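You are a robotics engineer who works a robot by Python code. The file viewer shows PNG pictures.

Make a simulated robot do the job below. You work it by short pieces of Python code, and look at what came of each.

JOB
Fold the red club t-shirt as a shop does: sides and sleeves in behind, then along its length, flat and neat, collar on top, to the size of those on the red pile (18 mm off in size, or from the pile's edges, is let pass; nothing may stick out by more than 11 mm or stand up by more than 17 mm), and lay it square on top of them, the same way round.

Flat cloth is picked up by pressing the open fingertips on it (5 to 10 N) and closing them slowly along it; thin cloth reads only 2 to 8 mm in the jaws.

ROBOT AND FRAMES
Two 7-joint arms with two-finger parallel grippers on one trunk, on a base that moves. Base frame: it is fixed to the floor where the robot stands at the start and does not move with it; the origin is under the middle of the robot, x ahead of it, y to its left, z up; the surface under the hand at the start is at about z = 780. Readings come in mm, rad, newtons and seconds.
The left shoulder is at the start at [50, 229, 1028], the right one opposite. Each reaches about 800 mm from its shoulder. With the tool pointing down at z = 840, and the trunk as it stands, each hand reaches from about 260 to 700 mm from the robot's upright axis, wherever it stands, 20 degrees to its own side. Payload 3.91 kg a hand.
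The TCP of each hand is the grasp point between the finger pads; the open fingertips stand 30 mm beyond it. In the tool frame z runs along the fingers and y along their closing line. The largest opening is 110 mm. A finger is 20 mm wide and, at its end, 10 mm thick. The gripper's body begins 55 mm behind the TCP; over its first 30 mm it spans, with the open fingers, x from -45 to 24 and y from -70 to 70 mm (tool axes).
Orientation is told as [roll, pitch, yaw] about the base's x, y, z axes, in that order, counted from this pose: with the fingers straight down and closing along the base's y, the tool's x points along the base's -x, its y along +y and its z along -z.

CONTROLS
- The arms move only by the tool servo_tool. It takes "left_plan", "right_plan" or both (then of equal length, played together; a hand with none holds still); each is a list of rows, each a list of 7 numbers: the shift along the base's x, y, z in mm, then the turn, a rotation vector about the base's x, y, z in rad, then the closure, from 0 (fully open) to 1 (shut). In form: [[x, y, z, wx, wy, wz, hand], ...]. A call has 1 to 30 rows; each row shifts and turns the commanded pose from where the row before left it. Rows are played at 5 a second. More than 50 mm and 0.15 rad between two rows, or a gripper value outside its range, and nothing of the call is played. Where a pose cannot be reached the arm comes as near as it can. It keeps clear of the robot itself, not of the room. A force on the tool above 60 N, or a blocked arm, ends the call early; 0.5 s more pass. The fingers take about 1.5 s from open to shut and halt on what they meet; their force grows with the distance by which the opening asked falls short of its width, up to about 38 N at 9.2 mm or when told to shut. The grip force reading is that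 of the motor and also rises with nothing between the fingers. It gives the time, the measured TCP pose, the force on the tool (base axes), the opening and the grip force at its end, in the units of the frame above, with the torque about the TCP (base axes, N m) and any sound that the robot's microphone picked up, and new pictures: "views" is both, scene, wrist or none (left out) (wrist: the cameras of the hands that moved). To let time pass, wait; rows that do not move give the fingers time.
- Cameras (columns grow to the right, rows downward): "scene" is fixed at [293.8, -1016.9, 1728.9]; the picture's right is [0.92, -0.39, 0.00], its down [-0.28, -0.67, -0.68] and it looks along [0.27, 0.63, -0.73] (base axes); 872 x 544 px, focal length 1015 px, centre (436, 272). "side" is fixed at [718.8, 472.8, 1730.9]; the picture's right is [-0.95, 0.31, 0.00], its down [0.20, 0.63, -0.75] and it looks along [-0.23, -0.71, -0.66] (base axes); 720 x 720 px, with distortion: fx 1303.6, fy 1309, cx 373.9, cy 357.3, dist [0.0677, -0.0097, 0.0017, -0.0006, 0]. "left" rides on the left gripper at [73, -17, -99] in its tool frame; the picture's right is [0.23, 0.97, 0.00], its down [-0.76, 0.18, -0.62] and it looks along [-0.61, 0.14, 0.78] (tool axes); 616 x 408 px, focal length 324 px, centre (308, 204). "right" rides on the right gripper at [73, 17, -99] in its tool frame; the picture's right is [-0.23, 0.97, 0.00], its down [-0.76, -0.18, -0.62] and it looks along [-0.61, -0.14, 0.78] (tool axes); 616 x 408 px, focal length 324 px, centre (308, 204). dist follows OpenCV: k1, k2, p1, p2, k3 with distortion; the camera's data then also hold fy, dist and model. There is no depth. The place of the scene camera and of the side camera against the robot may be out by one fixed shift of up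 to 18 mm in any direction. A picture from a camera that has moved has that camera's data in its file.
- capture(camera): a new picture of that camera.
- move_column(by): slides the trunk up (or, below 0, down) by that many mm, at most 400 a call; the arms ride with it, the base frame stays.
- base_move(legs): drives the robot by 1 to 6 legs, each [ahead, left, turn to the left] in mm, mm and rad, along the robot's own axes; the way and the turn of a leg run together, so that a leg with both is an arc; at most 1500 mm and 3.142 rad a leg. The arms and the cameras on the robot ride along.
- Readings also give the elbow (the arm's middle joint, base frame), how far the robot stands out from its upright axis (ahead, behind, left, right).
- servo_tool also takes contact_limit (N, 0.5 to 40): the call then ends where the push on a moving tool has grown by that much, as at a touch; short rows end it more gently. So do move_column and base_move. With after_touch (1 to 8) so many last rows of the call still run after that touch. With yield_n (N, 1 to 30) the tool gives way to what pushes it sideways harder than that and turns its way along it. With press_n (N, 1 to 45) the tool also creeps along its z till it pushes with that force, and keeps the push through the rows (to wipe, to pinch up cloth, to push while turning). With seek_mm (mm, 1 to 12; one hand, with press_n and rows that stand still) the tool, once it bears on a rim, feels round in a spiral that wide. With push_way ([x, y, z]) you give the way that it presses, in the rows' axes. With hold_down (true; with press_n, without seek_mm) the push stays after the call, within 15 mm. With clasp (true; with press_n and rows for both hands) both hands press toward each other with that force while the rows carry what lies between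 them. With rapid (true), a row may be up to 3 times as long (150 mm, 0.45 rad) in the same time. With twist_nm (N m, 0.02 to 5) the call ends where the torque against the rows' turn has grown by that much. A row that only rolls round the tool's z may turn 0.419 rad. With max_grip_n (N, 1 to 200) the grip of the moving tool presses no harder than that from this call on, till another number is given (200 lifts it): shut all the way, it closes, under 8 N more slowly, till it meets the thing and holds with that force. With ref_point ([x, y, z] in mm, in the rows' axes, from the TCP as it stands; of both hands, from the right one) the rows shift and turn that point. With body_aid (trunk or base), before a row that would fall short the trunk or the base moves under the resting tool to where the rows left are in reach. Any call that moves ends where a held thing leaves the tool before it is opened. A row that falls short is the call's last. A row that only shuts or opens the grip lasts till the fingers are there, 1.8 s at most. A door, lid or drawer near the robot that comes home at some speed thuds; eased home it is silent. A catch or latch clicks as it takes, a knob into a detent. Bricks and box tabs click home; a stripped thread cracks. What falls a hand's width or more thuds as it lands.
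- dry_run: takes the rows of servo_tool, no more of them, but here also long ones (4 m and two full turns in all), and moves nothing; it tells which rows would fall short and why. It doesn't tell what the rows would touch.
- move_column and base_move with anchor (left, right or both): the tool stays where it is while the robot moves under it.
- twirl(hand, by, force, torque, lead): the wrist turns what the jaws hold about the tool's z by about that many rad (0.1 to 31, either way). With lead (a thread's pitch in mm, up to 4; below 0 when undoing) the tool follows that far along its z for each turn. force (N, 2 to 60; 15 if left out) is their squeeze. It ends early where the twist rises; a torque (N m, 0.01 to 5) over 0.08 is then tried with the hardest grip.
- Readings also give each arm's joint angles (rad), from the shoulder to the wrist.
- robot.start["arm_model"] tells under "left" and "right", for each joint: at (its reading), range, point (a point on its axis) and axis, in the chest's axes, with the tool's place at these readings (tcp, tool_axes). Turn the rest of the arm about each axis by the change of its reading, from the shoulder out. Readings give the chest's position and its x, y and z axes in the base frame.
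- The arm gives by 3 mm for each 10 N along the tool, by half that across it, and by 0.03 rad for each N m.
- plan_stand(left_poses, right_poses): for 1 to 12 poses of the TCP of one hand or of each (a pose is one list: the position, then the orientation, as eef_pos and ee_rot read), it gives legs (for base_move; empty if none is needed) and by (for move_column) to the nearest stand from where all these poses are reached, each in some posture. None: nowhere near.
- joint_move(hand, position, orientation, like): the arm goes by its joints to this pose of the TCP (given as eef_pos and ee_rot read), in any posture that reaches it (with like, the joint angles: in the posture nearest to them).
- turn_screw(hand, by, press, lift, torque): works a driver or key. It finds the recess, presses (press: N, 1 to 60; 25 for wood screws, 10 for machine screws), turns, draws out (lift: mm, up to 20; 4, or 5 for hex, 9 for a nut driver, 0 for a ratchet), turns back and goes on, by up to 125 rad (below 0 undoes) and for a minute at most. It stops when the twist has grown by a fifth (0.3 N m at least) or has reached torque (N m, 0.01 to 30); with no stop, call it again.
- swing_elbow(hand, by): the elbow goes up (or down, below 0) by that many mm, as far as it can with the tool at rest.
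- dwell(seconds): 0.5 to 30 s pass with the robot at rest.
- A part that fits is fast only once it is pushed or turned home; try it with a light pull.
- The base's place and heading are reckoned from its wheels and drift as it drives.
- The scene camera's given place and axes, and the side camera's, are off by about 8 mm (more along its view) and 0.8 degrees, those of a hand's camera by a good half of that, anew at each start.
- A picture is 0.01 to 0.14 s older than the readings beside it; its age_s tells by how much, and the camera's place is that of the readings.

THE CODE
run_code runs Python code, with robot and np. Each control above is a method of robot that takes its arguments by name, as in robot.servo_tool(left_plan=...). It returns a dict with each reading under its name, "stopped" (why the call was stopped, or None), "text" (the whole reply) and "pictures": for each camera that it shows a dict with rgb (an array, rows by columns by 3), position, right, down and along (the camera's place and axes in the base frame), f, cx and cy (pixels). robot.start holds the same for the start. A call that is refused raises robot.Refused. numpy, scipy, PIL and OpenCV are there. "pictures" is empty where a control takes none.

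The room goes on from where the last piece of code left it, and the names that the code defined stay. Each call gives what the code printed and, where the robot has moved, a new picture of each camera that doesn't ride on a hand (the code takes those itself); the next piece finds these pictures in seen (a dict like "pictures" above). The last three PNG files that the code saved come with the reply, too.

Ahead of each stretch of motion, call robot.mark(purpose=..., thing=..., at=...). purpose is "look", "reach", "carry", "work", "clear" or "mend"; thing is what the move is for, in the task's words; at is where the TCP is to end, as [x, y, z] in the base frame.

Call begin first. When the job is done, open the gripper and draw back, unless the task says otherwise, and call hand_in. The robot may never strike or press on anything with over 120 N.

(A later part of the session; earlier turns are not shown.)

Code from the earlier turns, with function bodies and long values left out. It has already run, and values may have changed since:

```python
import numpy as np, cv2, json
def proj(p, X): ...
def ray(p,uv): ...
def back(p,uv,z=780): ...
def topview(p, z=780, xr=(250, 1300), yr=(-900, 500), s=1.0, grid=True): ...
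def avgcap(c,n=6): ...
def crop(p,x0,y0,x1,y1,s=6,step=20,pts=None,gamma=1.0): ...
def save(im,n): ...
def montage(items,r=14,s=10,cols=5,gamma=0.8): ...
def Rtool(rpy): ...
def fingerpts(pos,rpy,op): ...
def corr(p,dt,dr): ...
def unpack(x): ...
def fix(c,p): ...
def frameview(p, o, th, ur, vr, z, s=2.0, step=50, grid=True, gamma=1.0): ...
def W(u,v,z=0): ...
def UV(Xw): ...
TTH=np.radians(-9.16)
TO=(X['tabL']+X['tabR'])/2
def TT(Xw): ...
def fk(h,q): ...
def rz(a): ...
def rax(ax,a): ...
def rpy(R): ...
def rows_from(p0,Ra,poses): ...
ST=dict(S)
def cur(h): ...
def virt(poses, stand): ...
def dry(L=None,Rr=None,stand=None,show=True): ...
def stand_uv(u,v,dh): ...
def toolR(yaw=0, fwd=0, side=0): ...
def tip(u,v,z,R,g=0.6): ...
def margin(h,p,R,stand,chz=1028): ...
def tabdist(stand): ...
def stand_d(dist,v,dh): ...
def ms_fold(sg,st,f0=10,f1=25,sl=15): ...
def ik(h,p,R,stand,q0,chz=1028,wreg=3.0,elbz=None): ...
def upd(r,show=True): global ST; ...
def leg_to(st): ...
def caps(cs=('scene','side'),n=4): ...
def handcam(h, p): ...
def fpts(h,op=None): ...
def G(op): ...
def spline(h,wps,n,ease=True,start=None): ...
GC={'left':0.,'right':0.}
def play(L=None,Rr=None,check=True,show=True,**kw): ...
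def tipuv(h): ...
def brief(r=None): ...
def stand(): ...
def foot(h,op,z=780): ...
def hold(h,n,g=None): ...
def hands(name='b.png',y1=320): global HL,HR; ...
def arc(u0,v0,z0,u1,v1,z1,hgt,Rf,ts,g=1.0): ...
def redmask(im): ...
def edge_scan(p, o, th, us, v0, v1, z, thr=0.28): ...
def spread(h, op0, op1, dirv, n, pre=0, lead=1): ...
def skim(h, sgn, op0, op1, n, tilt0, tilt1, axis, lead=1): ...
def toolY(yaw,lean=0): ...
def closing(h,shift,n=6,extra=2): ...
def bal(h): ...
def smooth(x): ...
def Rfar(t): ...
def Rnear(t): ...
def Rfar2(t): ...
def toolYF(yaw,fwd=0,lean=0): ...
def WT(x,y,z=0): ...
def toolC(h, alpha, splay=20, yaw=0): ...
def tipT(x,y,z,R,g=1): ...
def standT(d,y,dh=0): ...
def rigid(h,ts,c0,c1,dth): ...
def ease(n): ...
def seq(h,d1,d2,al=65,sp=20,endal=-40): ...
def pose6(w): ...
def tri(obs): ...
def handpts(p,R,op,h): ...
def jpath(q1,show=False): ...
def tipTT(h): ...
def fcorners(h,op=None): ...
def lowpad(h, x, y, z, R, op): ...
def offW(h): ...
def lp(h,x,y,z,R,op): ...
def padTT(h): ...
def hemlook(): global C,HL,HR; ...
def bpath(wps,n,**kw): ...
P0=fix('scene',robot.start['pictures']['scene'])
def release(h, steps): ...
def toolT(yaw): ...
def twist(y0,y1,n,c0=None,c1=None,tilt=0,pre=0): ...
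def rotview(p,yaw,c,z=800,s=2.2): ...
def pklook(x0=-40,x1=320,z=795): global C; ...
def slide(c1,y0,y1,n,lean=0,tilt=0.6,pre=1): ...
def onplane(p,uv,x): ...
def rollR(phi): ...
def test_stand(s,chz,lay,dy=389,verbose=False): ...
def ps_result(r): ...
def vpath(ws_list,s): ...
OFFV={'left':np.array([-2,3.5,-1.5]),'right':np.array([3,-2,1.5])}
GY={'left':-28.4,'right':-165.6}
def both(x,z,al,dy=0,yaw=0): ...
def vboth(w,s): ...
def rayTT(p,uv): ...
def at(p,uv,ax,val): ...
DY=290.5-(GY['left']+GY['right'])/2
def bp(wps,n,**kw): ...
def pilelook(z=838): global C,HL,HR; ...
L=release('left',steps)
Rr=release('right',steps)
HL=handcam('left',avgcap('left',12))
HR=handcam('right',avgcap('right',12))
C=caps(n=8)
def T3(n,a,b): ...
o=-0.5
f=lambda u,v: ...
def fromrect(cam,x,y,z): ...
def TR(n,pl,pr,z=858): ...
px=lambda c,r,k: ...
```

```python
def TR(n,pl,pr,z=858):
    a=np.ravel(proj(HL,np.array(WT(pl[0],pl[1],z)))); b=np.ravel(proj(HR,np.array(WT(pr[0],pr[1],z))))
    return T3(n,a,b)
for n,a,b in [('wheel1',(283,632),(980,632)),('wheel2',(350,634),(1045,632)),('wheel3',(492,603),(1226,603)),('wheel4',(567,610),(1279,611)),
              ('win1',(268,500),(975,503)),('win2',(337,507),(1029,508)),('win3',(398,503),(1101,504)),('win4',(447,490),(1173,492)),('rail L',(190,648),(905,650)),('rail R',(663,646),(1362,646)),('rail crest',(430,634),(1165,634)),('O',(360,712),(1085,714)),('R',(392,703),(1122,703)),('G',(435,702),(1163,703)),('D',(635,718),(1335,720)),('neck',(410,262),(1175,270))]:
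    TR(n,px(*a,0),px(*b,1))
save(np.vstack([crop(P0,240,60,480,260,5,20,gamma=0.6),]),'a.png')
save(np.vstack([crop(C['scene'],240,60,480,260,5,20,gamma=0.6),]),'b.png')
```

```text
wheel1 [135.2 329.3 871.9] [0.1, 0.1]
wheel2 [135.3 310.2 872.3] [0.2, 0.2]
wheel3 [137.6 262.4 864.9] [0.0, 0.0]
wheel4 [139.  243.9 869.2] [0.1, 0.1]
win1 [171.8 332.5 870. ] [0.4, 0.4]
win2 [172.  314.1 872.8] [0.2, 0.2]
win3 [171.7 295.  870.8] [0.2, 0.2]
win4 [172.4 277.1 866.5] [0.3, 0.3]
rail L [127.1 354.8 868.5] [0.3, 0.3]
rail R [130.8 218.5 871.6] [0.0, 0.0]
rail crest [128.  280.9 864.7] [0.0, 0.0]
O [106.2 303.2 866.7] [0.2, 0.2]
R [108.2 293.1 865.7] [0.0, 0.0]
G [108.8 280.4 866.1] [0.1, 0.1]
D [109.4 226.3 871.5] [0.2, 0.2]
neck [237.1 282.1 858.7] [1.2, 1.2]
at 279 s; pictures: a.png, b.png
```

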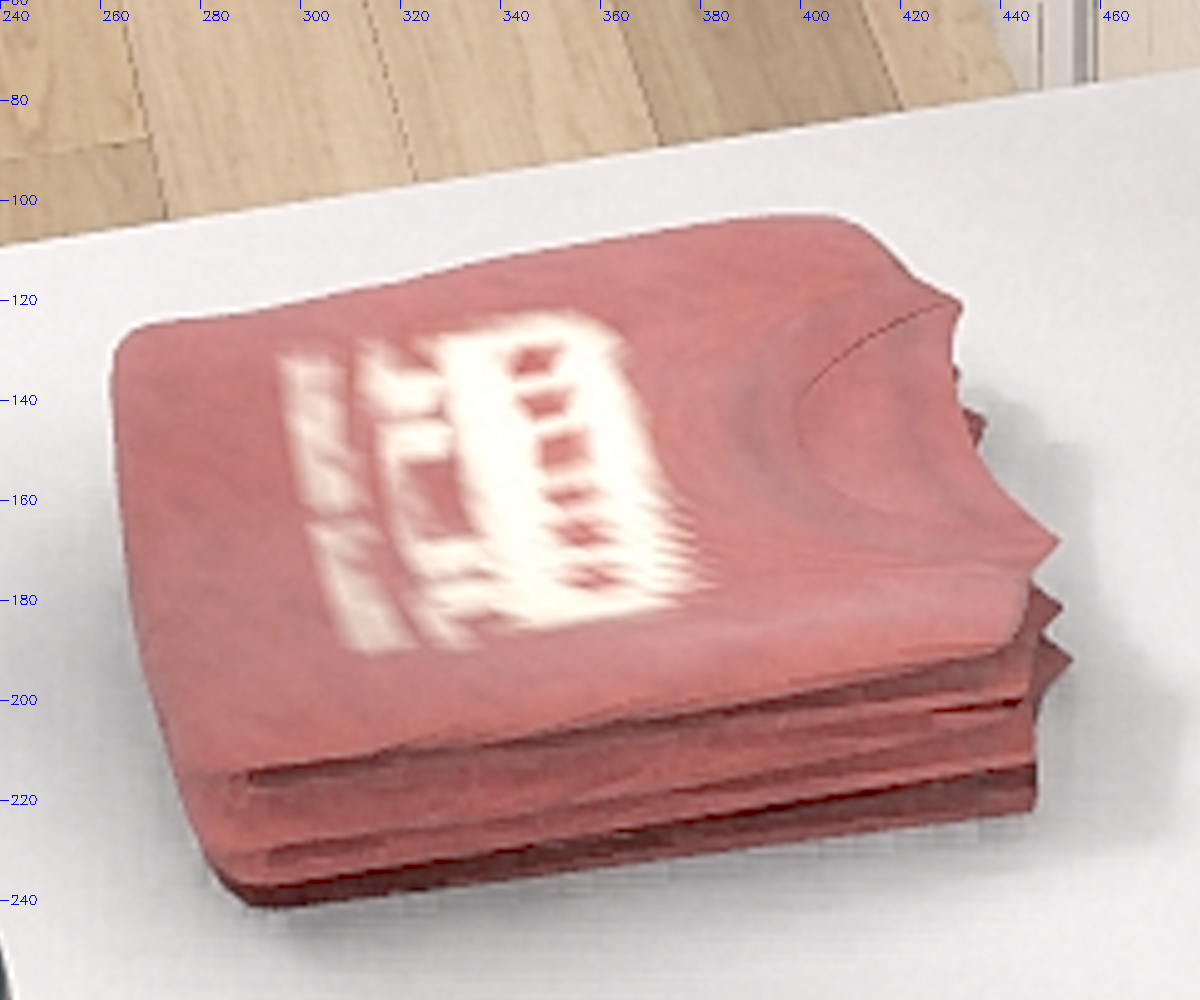

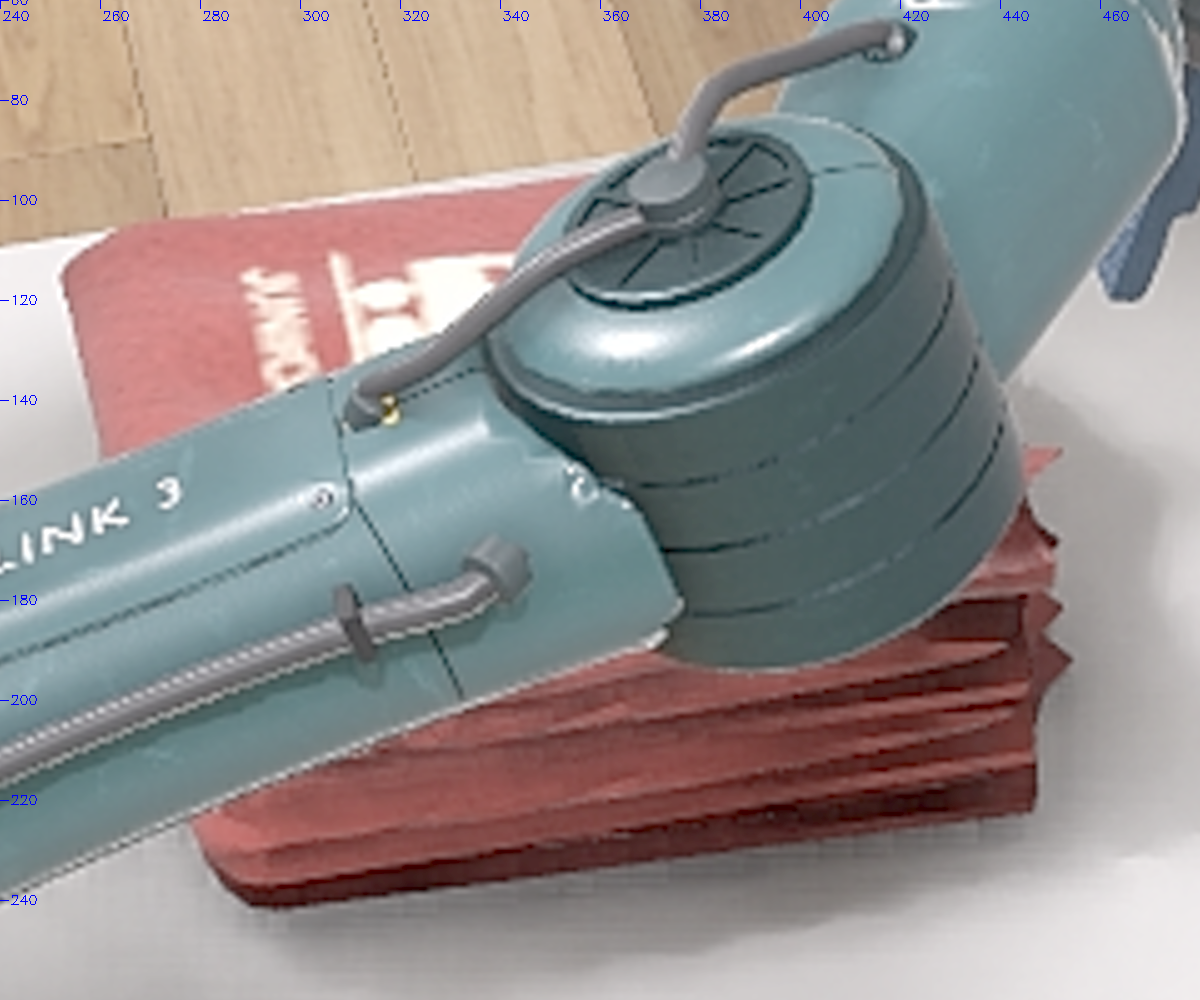

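```python
def A(n,cam,uv,z):
    X=back(cam,np.array(uv,float)-0.5,z); print(n,np.round(TT(np.ravel(X)),1))
for n,uv,z in [('bottom hem',(240,23),783),('mid hem',(243.5,26),803),('top hem',(252.5,36.5),823),('top shoulder',(267,48),834),
               ('my hem R',(249.5,71.5),858),('my hem R edge',(285,61),852),('my hem R edge',(328,40),852),('my shoulder R',(272,86),864),('my shoulder R2',(277,81),864),('my side R',(300,71.5),864),('my side R',(328,60),862),('my shoulder/collar',(268.5,116),865)]:
    A(n,HR,uv,z)
for n,uv,z in [('pile L corner',(368,25),826),('my hem L',(367.5,33.5),846),('my hem L in',(367,49.5),846),('my shoulder L',(339,38),858),('my shoulder L',(342,46),858),('my side L',(292,19),858),('my low side L',(292,3),848),('shoulder/collar',(351,104),860)]:
    A(n,HL,uv,z)
T3('shoulder L',f(340,41),f(332,259))
T3('shoulder R',f(294,248.5),f(272,87))
save(np.hstack([frameview(HL,TO,TTH,(200,320),(330,410),852,8,10,gamma=0.8),frameview(HR,TO,TTH,(200,320),(170,250),860,8,10,gamma=0.7)]),'a.png')
```

```text
bottom hem [279.9 183.8 783. ]
mid hem [279.9 182.8 803. ]
top hem [278.1 186.5 823. ]
top shoulder [272.6 193.1 834. ]
my hem R [289.5 196.1 858. ]
my hem R edge [266.6 198.8 852. ]
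my hem R edge [237.7 195.4 852. ]
my shoulder R [280.1 206.2 864. ]
my shoulder R2 [276.4 204.4 864. ]
my side R [261.6 203.6 864. ]
my side R [243.  203.3 862. ]
my shoulder/collar [287.7 222.5 865. ]
pile L corner [284.2 388.2 826. ]
my hem L [287.1 387.8 846. ]
my hem L in [289.7 379.6 846. ]
my shoulder L [273.5 383.6 858. ]
my shoulder L [276.4 380.2 858. ]
my side L [244.7 385.2 858. ]
my low side L [240.1 390.8 848. ]
shoulder/collar [291.8 350.8 860. ]
shoulder L [273.7 382.2 857.9] [0.8, 0.8]
shoulder R [282.2 207.2 862.4] [2.1, 2.1]
at 279 s; pictures: a.png
```

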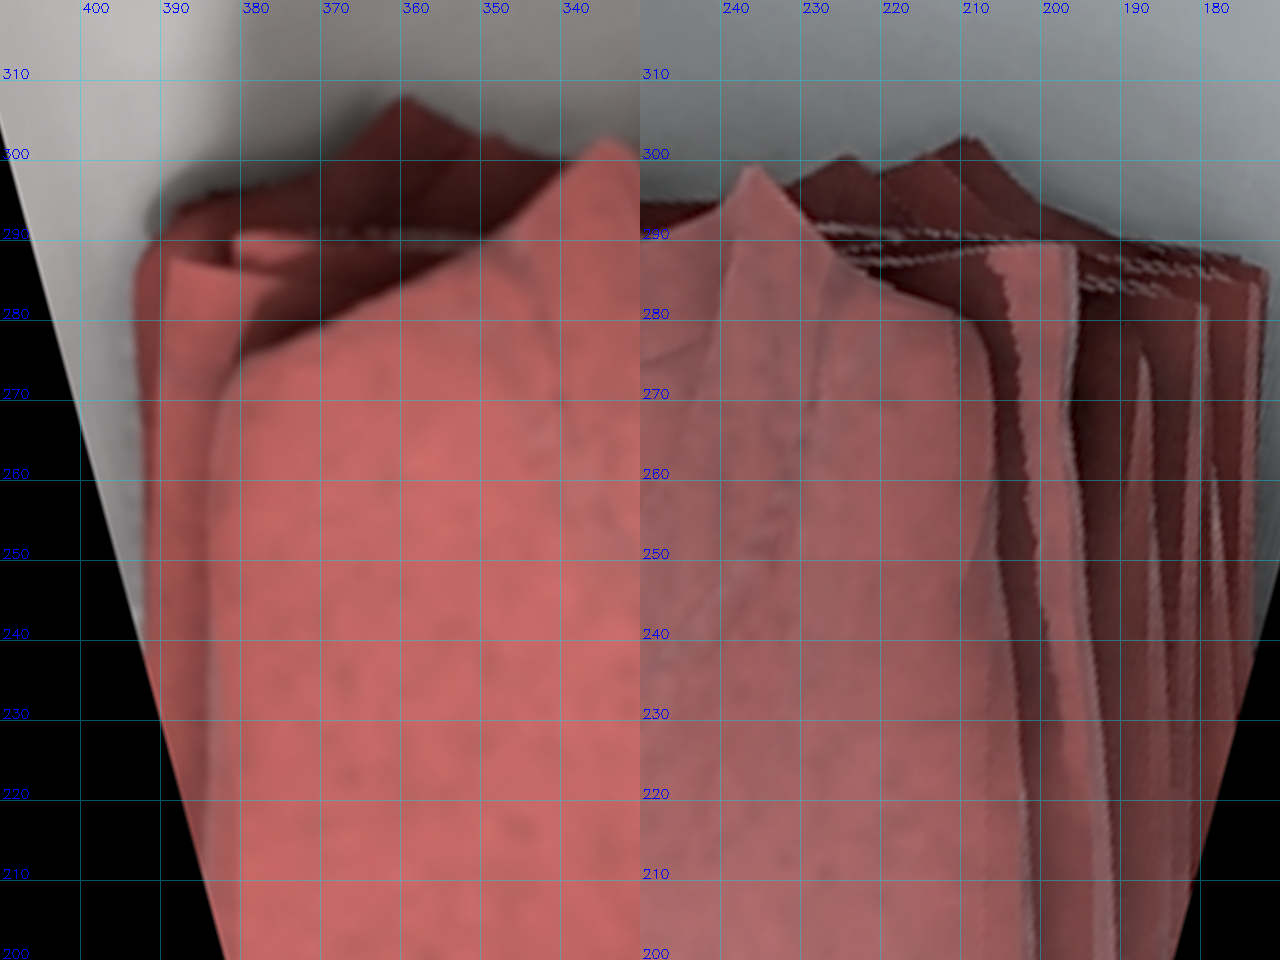

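```python
print(GC,GY,DY,OFFV)
def vp(h,x,y,z,al=0,g=1.0):
    o=OFFV[h]; return tipT(x-o[0],y-o[1],z-o[2],toolC(h,al,3 if al else 0,0),g)
YS={'left':359,'right':224}
P={h:spline(h,[vp(h,258,YS[h],903,-6,G(14)),vp(h,243,YS[h],874,0,G(2))],7) for h in YS}
print(dry(L=P['left'],Rr=P['right'])['text'])
for h in P: print([ (np.round(TT(p+30*R[:,2])).tolist(),round(g,2)) for p,R,g in P[h]])
```

```text
{'left': 0.5454545454545454, 'right': 0.5454545454545454} {'left': -28.4, 'right': -165.6} 387.5 {'left': array([-2. ,  3.5, -1.5]), 'right': array([ 3. , -2. ,  1.5])}
every row is in reach
every row is in reach
[([281.0, 356.0, 930.0], np.float64(0.6)), ([274.0, 356.0, 924.0], np.float64(0.68)), ([267.0, 356.0, 915.0], np.float64(0.77)), ([260.0, 356.0, 904.0], np.float64(0.87)), ([253.0, 356.0, 893.0], np.float64(0.92)), ([248.0, 356.0, 883.0], np.float64(0.96)), ([245.0, 356.0, 876.0], np.float64(0.98))]
[([276.0, 224.0, 927.0], np.float64(0.6)), ([270.0, 225.0, 921.0], np.float64(0.68)), ([263.0, 225.0, 912.0], np.float64(0.77)), ([255.0, 226.0, 902.0], np.float64(0.87)), ([249.0, 226.0, 891.0], np.float64(0.92)), ([244.0, 226.0, 880.0], np.float64(0.95)), ([240.0, 226.0, 872.0], np.float64(0.98))]
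at 279 s; pictures: scene, side
```

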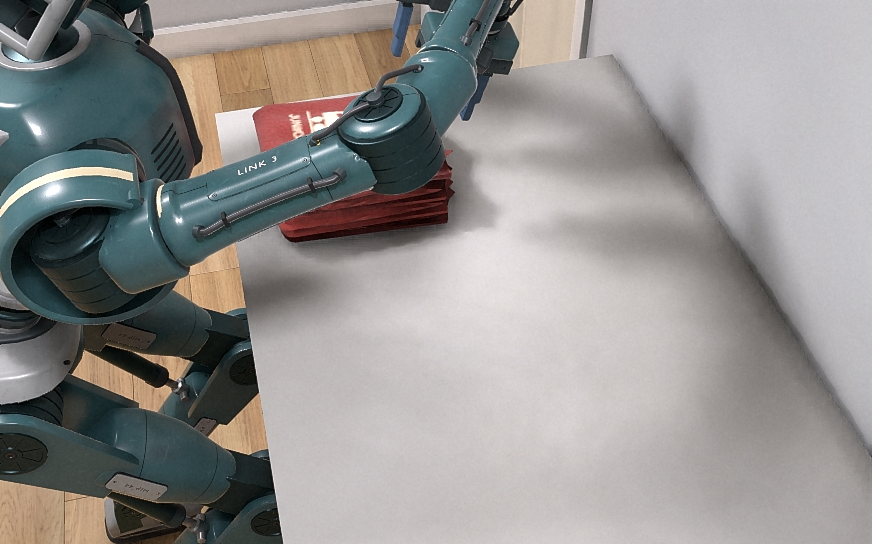

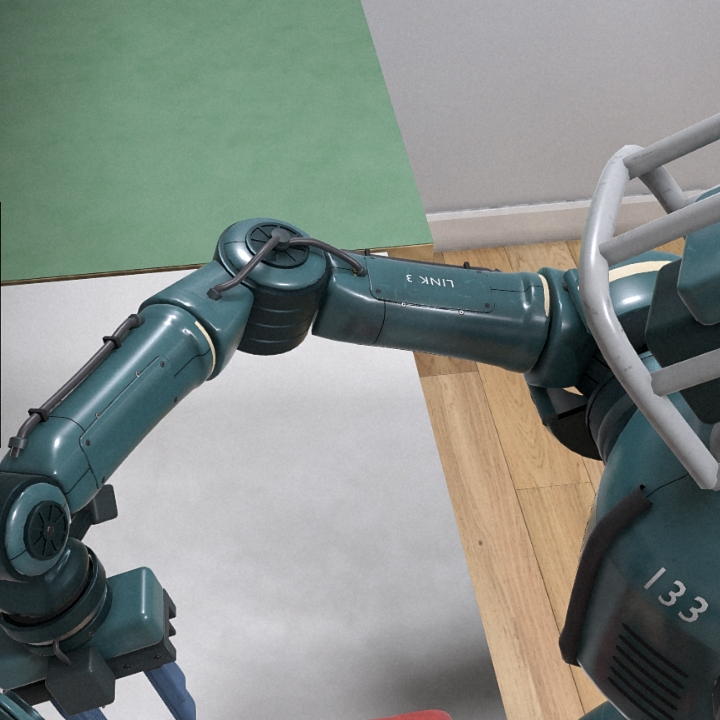

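```python
def vp(h,x,y,z,al=0,g=G(2)):
    o=OFFV[h]; return tipT(x-o[0],y-o[1],z-o[2],toolC(h,al,3,0),g)
P={h:spline(h,[vp(h,258,YS[h],903,-6,G(14)),vp(h,243,YS[h],874,0,G(2))],7) for h in YS}
robot.mark(purpose='reach',thing='shoulders of the folded red club t-shirt (to smooth them over the hem)',at=list(map(float,P['left'][-1][0])))
r=play(L=P['left'],Rr=P['right'])
print(tipTT('left'),tipTT('right'))
F0={h:np.array(ST[h+'_ft_force']) for h in YS}
def cornerlook(zl=852,zr=858):
    global HL,HR,C
    HL=handcam('left',avgcap('left',6)); HR=handcam('right',avgcap('right',6)); C=caps(n=4)
    save(np.hstack([frameview(HL,TO,TTH,(200,320),(330,410),zl,8,10,gamma=0.8),frameview(HR,TO,TTH,(200,320),(170,250),zr,8,10,gamma=0.7)]),'a.png')
    save(np.vstack([crop(HL,0,0,616,260,2,40,gamma=0.8),crop(HR,0,0,616,260,2,40,gamma=0.7)]),'b.png')
    save(crop(C['scene'],240,40,500,250,5,20,gamma=0.6),'c.png')
cornerlook()
```

```text
t 281.0 stopped: None {"left joints allow a turn about the tool's z of": [2.443, -3.84], "right joints allow a turn about the tool's z of": [3.665, -2.793]}
   left tip uvz [122.9 451.1 875.6] rot [ -0.1  -2.9 -99.2] F [-0.1, 0.0, -0.2] op 0.0 gf 29.0 q [ 1.9   0.71 -1.77  1.87  1.84 -1.48 -0.47]
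   right tip uvz [138.6 322.7 873.1] rot [-0.1 -3.  80.4] F [-0.1, -0.4, 0.2] op 0.0 gf 28.4 q [ 1.87  0.25 -1.72  1.64  1.87 -1.43 -0.18]
[245.15 355.63 875.64] [240.49 226.37 873.14]
at 281 s; pictures: scene, side, a.png, b.png, c.png
```

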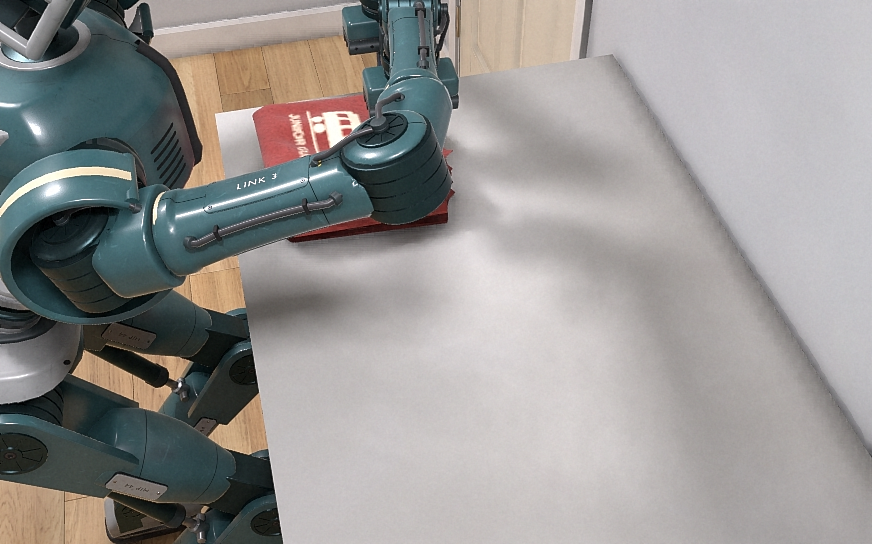

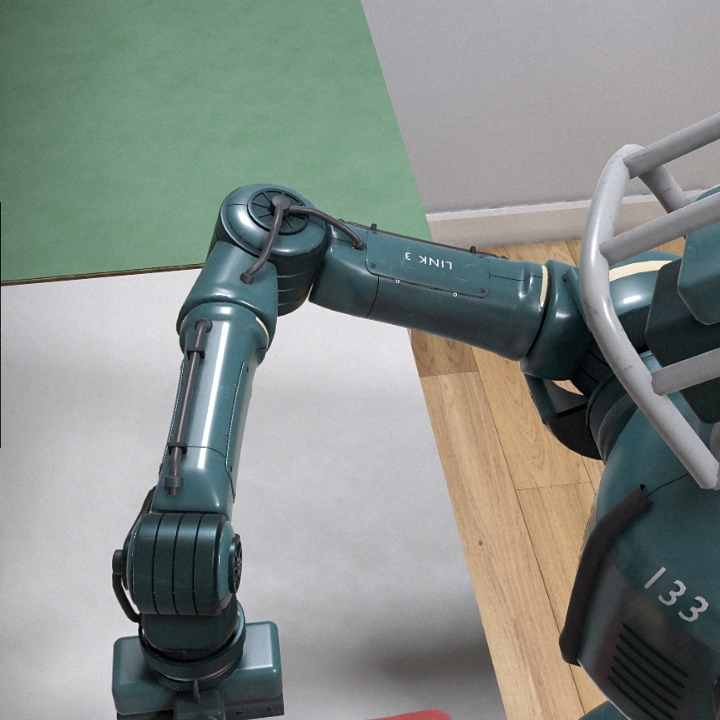

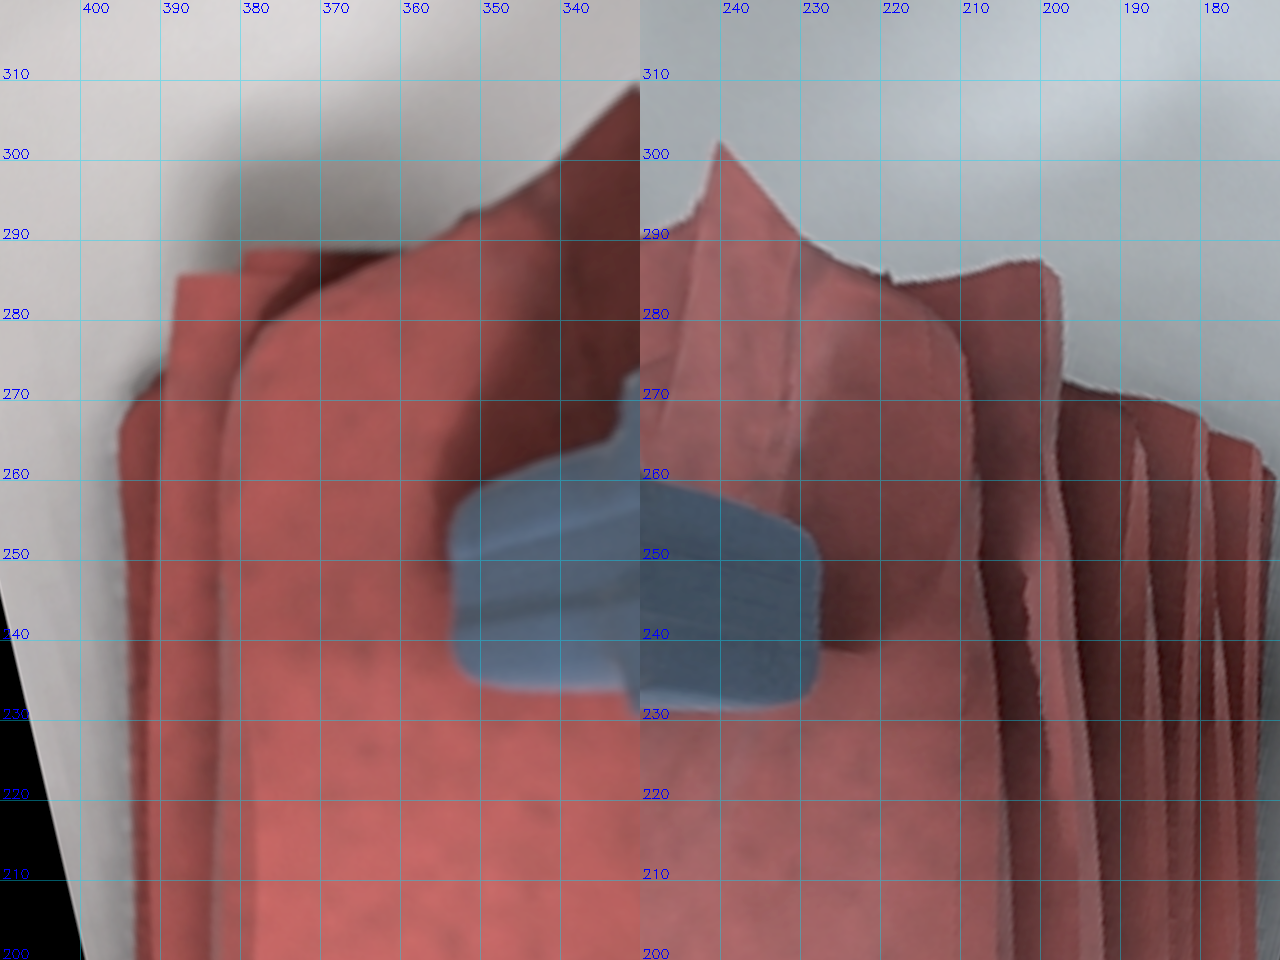

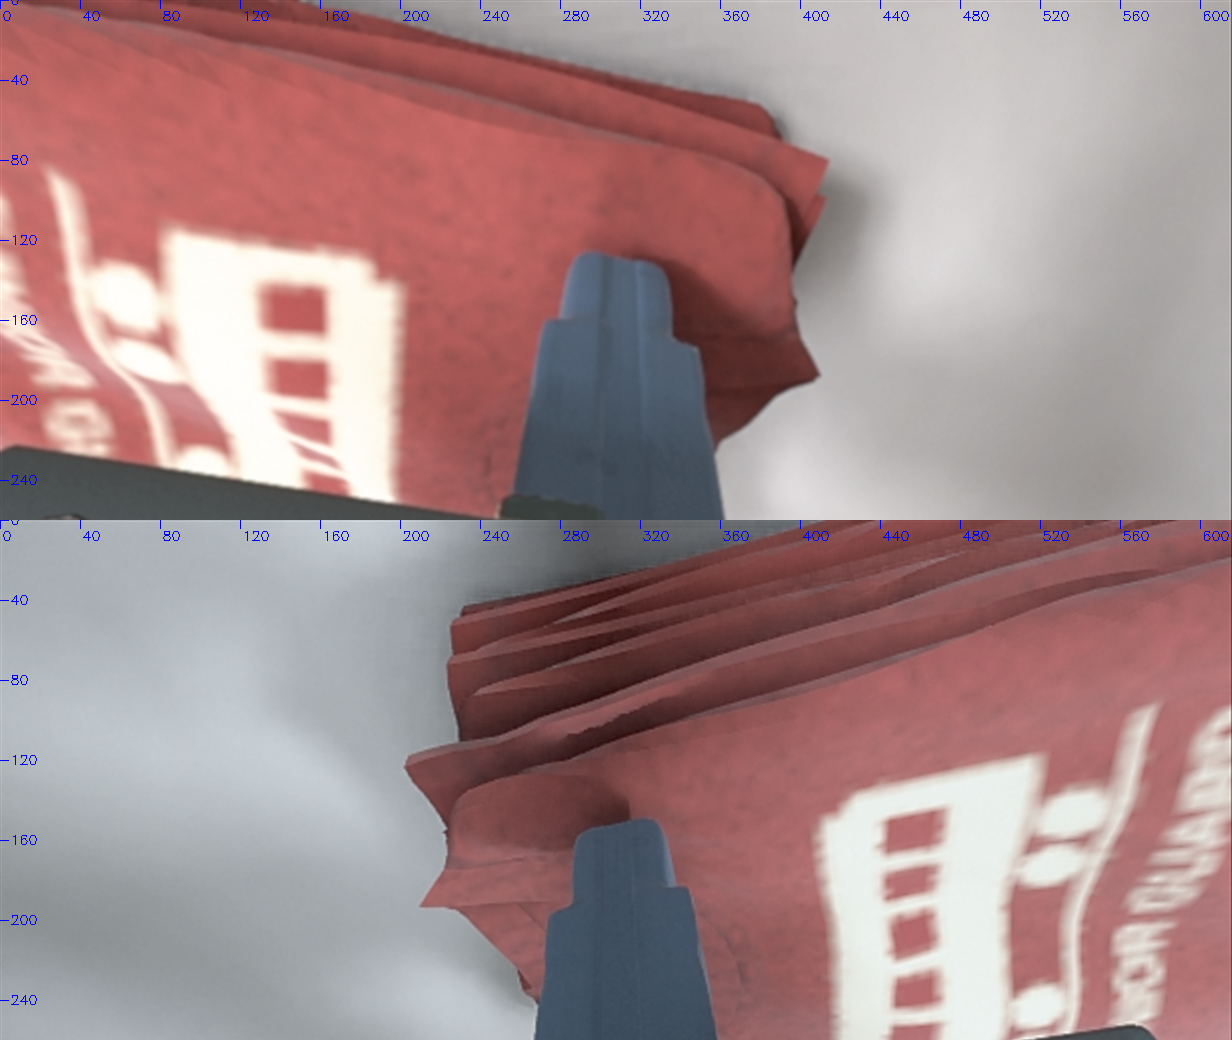

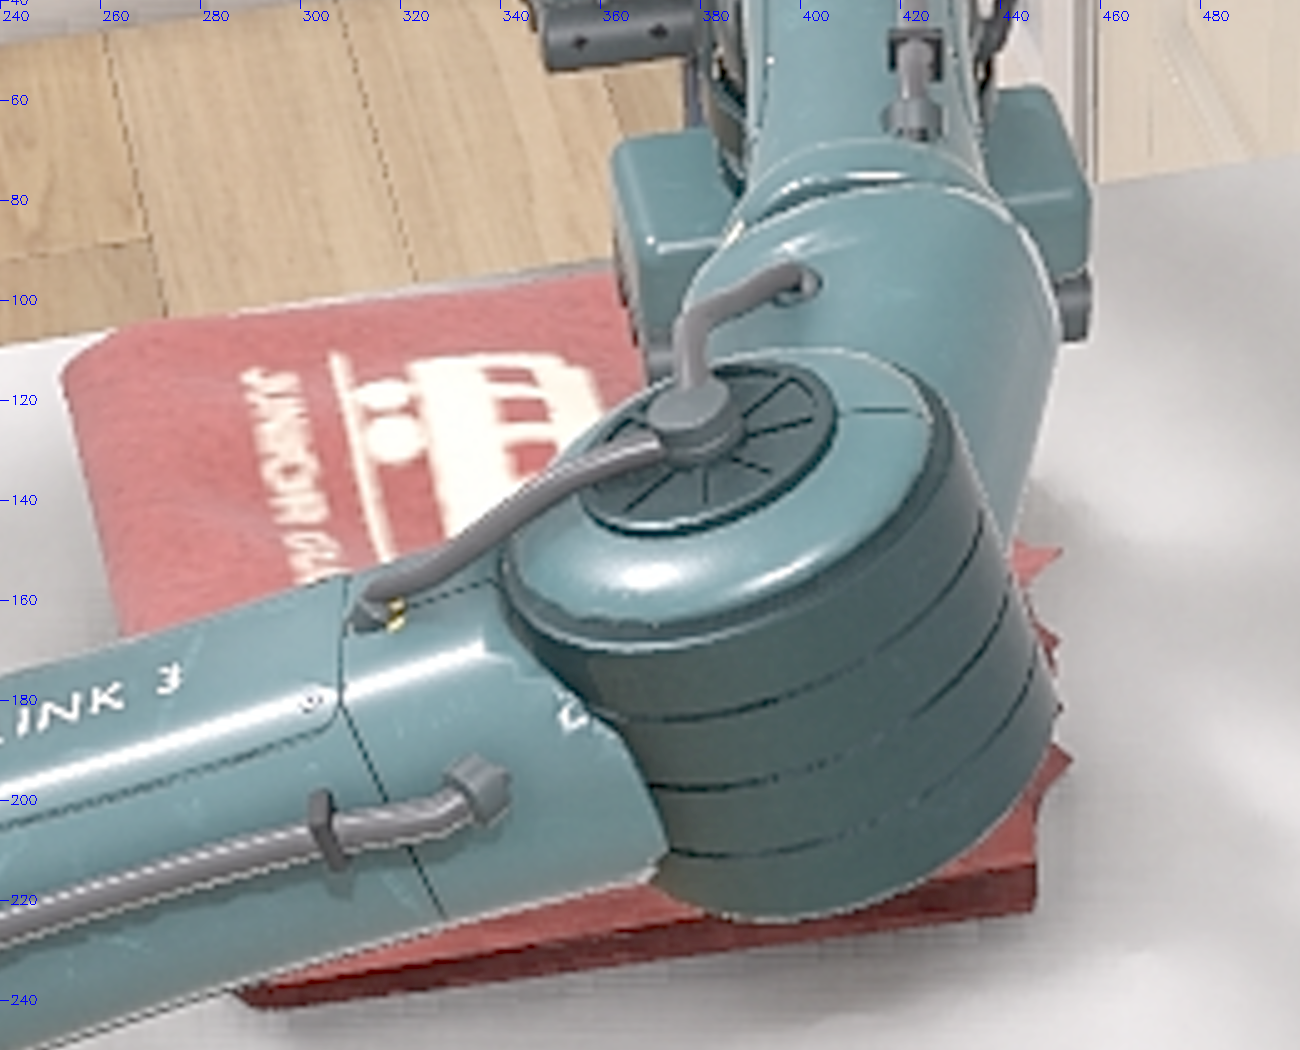

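```python
HL1,HR1=HL,HR
ZS={'left':857,'right':856}
P={h:spline(h,[vp(h,244,YS[h],ZS[h])],4)+[vp(h,244,YS[h],ZS[h])]*2 for h in YS}
robot.mark(purpose='work',thing='top half of the folded red club t-shirt (smooth it forward over the hem)',at=list(map(float,P['left'][-1][0])))
r=play(L=P['left'],Rr=P['right'],contact_limit=4)
print(tipTT('left'),tipTT('right'))
print(r['text'][:1500])
cornerlook()
```

```text
t 282.4 stopped: None {'left_mean force': [0.29, -0.08, -0.37], 'right_mean force': [-0.18, -0.01, 0.45], "left joints allow a turn about the tool's z of": [2.443, -3.665], "right joints allow a turn about the tool's z of": [3.665, -2.793]}
   left tip uvz [123.4 451.1 858. ] rot [ -0.1  -2.9 -99.2] F [0.4, 0.0, -0.3] op 0.0 gf 29.5 q [ 1.87  0.71 -1.78  1.87  1.81 -1.45 -0.47]
   right tip uvz [138.8 322.5 854.3] rot [ 0.1 -3.  81. ] F [-0.1, 0.0, 0.5] op 0.0 gf 28.5 q [ 1.85  0.24 -1.75  1.65  1.84 -1.39 -0.19]
[245.67 355.51 858.04] [240.62 226.14 854.34]
clock: 282.4
left_eef_pos: [700.2, 56.3, 888.0]
left_ee_rot: [-0.002, -0.051, -1.731]
left_ft_force: [0.4, 0.0, -0.3]
left_mean force: [0.29, -0.08, -0.37]
left_moment: [0.0, 0.03, 0.0]
left_opening: 0.0
left_grip_force: 29.5
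left_joint angles: [1.871, 0.712, -1.782, 1.874, 1.808, -1.449, -0.468]
left_elbow: [594.0, 345.1, 1097.1]
right_eef_pos: [674.1, -73.7, 884.3]
right_ee_rot: [0.001, -0.053, 1.414]
right_ft_force: [-0.1, 0.0, 0.5]
right_mean force: [-0.18, -0.01, 0.45]
right_moment: [0.02, -0.01, -0.03]
right_opening: 0.0
right_grip_force: 28.5
right_joint angles: [1.848, 0.244, -1.752, 1.651, 1.843, -1.389, -0.188]
right_elbow: [554.0, -358.0, 1108.0]
left joints allow a turn about the tool's z of: [2.443, -3.665]
right joints allow a turn about the tool's z of: [3.665, -2.793]
trunk travel left (down, up): [-247.0, 256.0]
robot x, y, heading: [250.9, -28.0, -0.133]
stands out: [490.0, 300.0, 480.0, 350.0]
chest position: [251.9, -27.9, 1027.6]
chest axes: [[0.9905, -0.1376, 0.0001], [0.1376, 0.9905, 0.0], [-0.0001, 0.0, 1.0]]
at 282 s; pictures: scene, side, a.png, b.png, c.png
```

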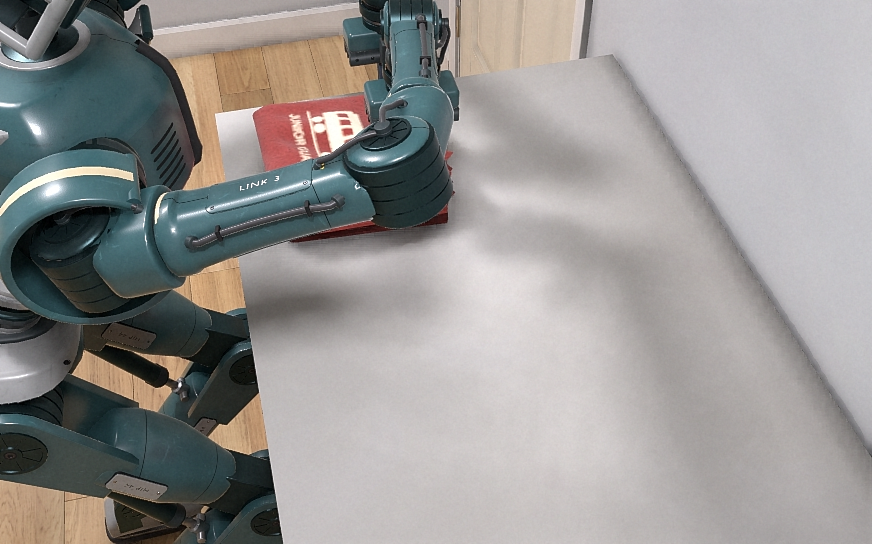

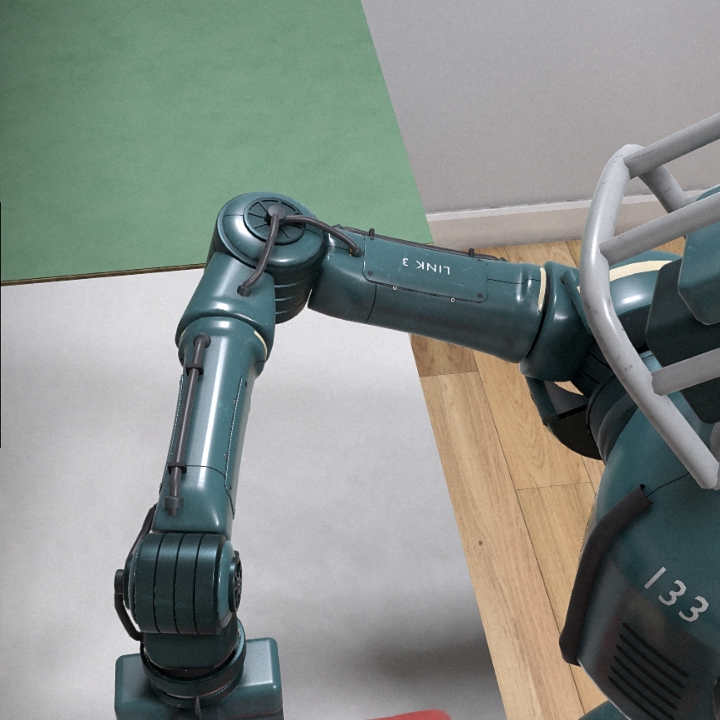

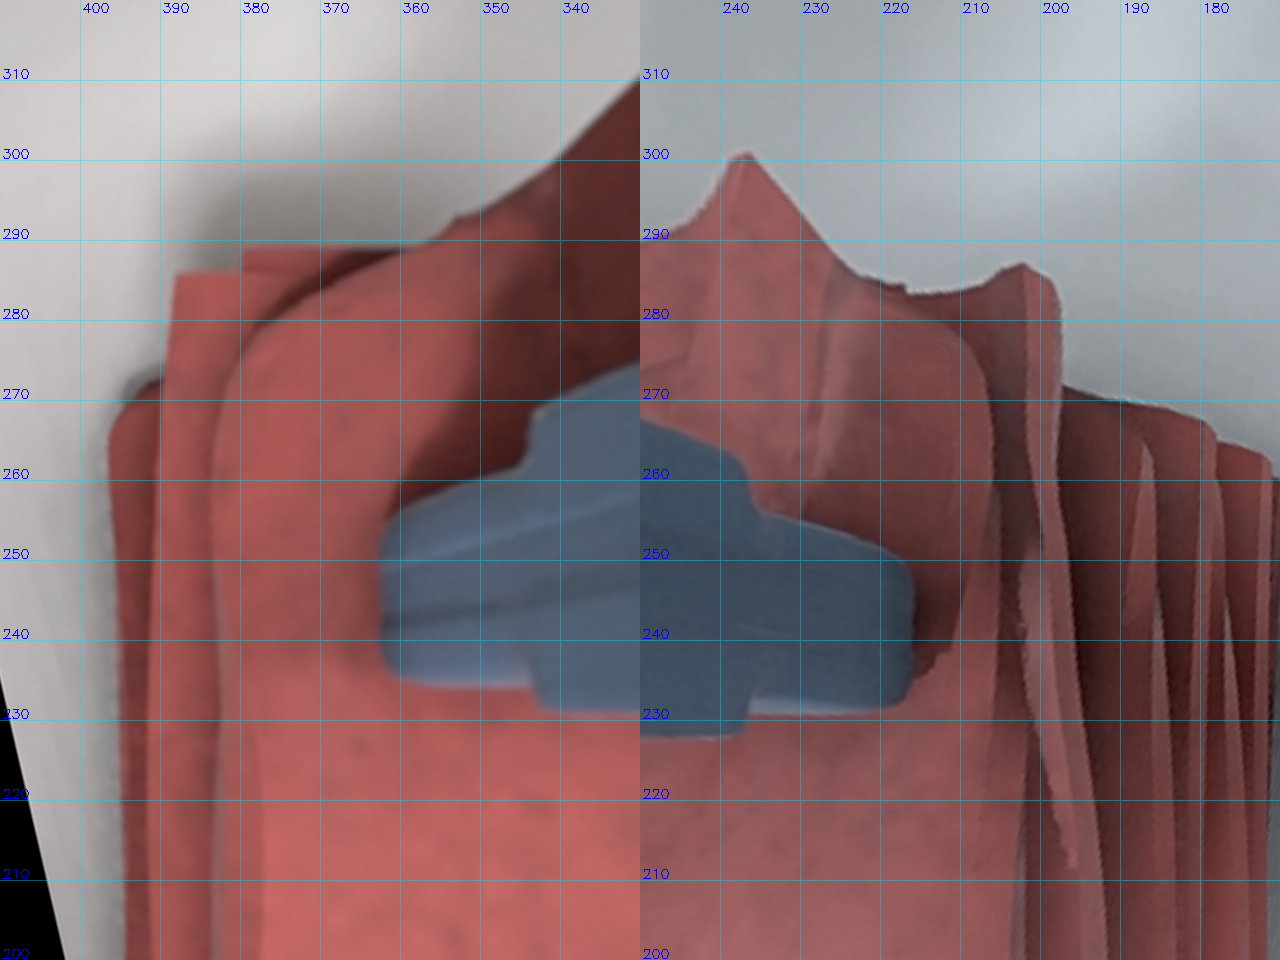

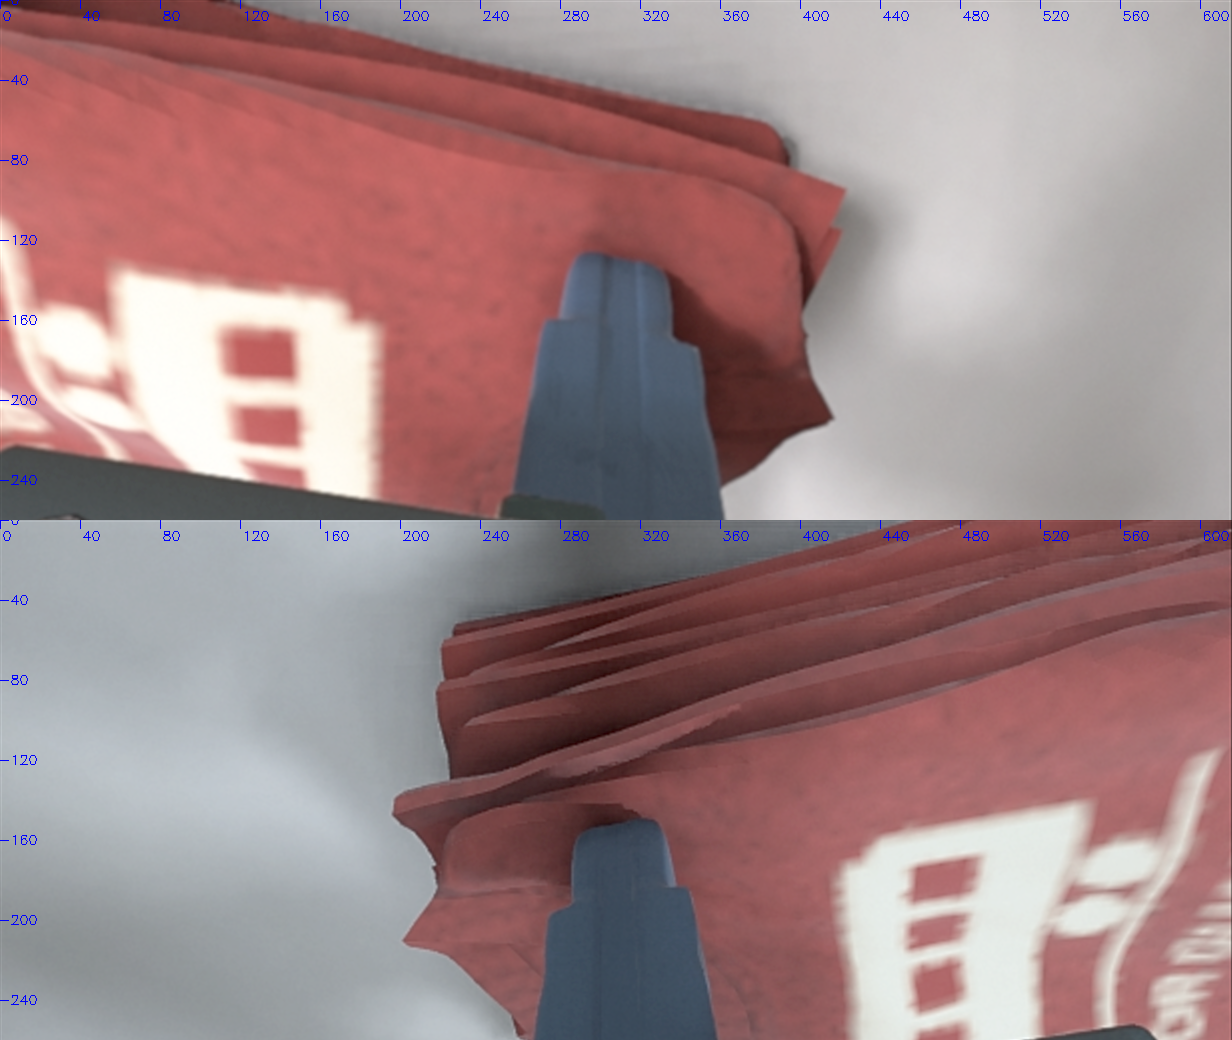

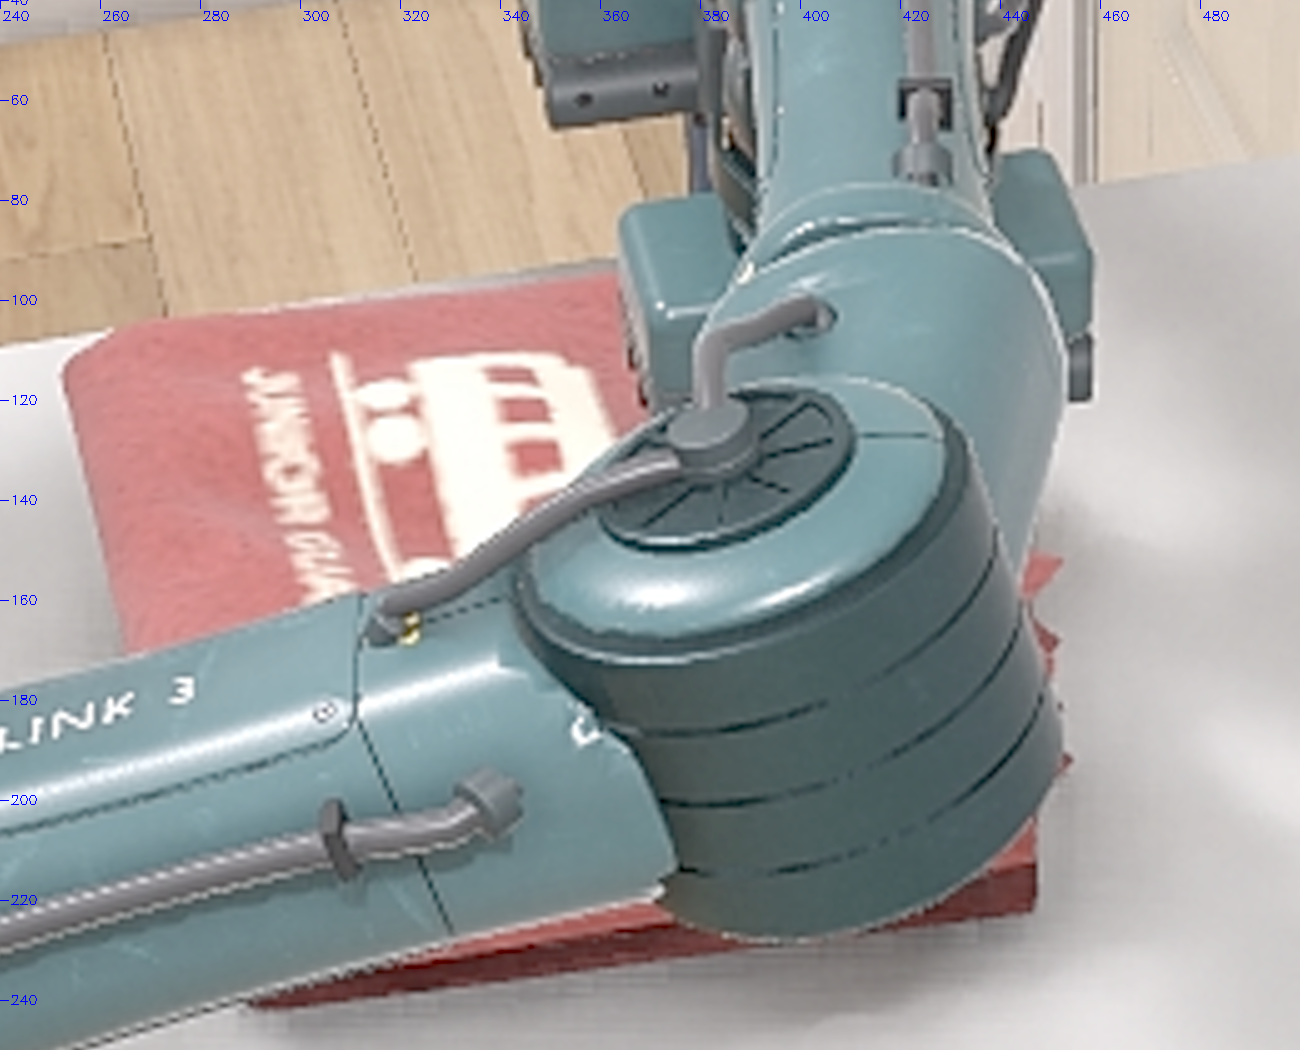

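```python
HL2,HR2=HL,HR
ZS={'left':854,'right':853.5}; DYS={'left':-0.5,'right':-2}
P={h:[vp(h,244,YS[h],ZS[h]+1),vp(h,245,YS[h],ZS[h])]+[vp(h,245+8*t,YS[h]+DYS[h]*t,ZS[h]) for t in (0.25,0.5,0.75,1,1,1)] for h in YS}
robot.mark(purpose='work',thing='top half of the folded red club t-shirt (smooth it forward over the hem)',at=list(map(float,P['left'][-1][0])))
r=play(L=P['left'],Rr=P['right'],contact_limit=5)
print(tipTT('left'),tipTT('right'))
cornerlook()
```

```text
t 284.1 stopped: None {'left_mean force': [-0.2, 0.15, 0.22], 'right_mean force': [-0.73, -0.19, 0.73], "left joints allow a turn about the tool's z of": [2.443, -3.84], "right joints allow a turn about the tool's z of": [3.665, -2.793]}
   left tip uvz [133.  452.2 855.8] rot [ -0.1  -2.9 -99.2] F [-0.4, 0.3, 0.1] op 0.0 gf 29.2 q [ 1.86  0.7  -1.78  1.83  1.8  -1.45 -0.49]
   right tip uvz [148.4 322.  852.1] rot [ 0.1 -3.  81. ] F [-0.8, -0.1, 0.7] op 0.0 gf 28.3 q [ 1.84  0.24 -1.75  1.62  1.84 -1.4  -0.22]
[255.35 355.15 855.84] [249.97 224.1  852.14]
at 285 s; pictures: scene, side, a.png, b.png, c.png
```

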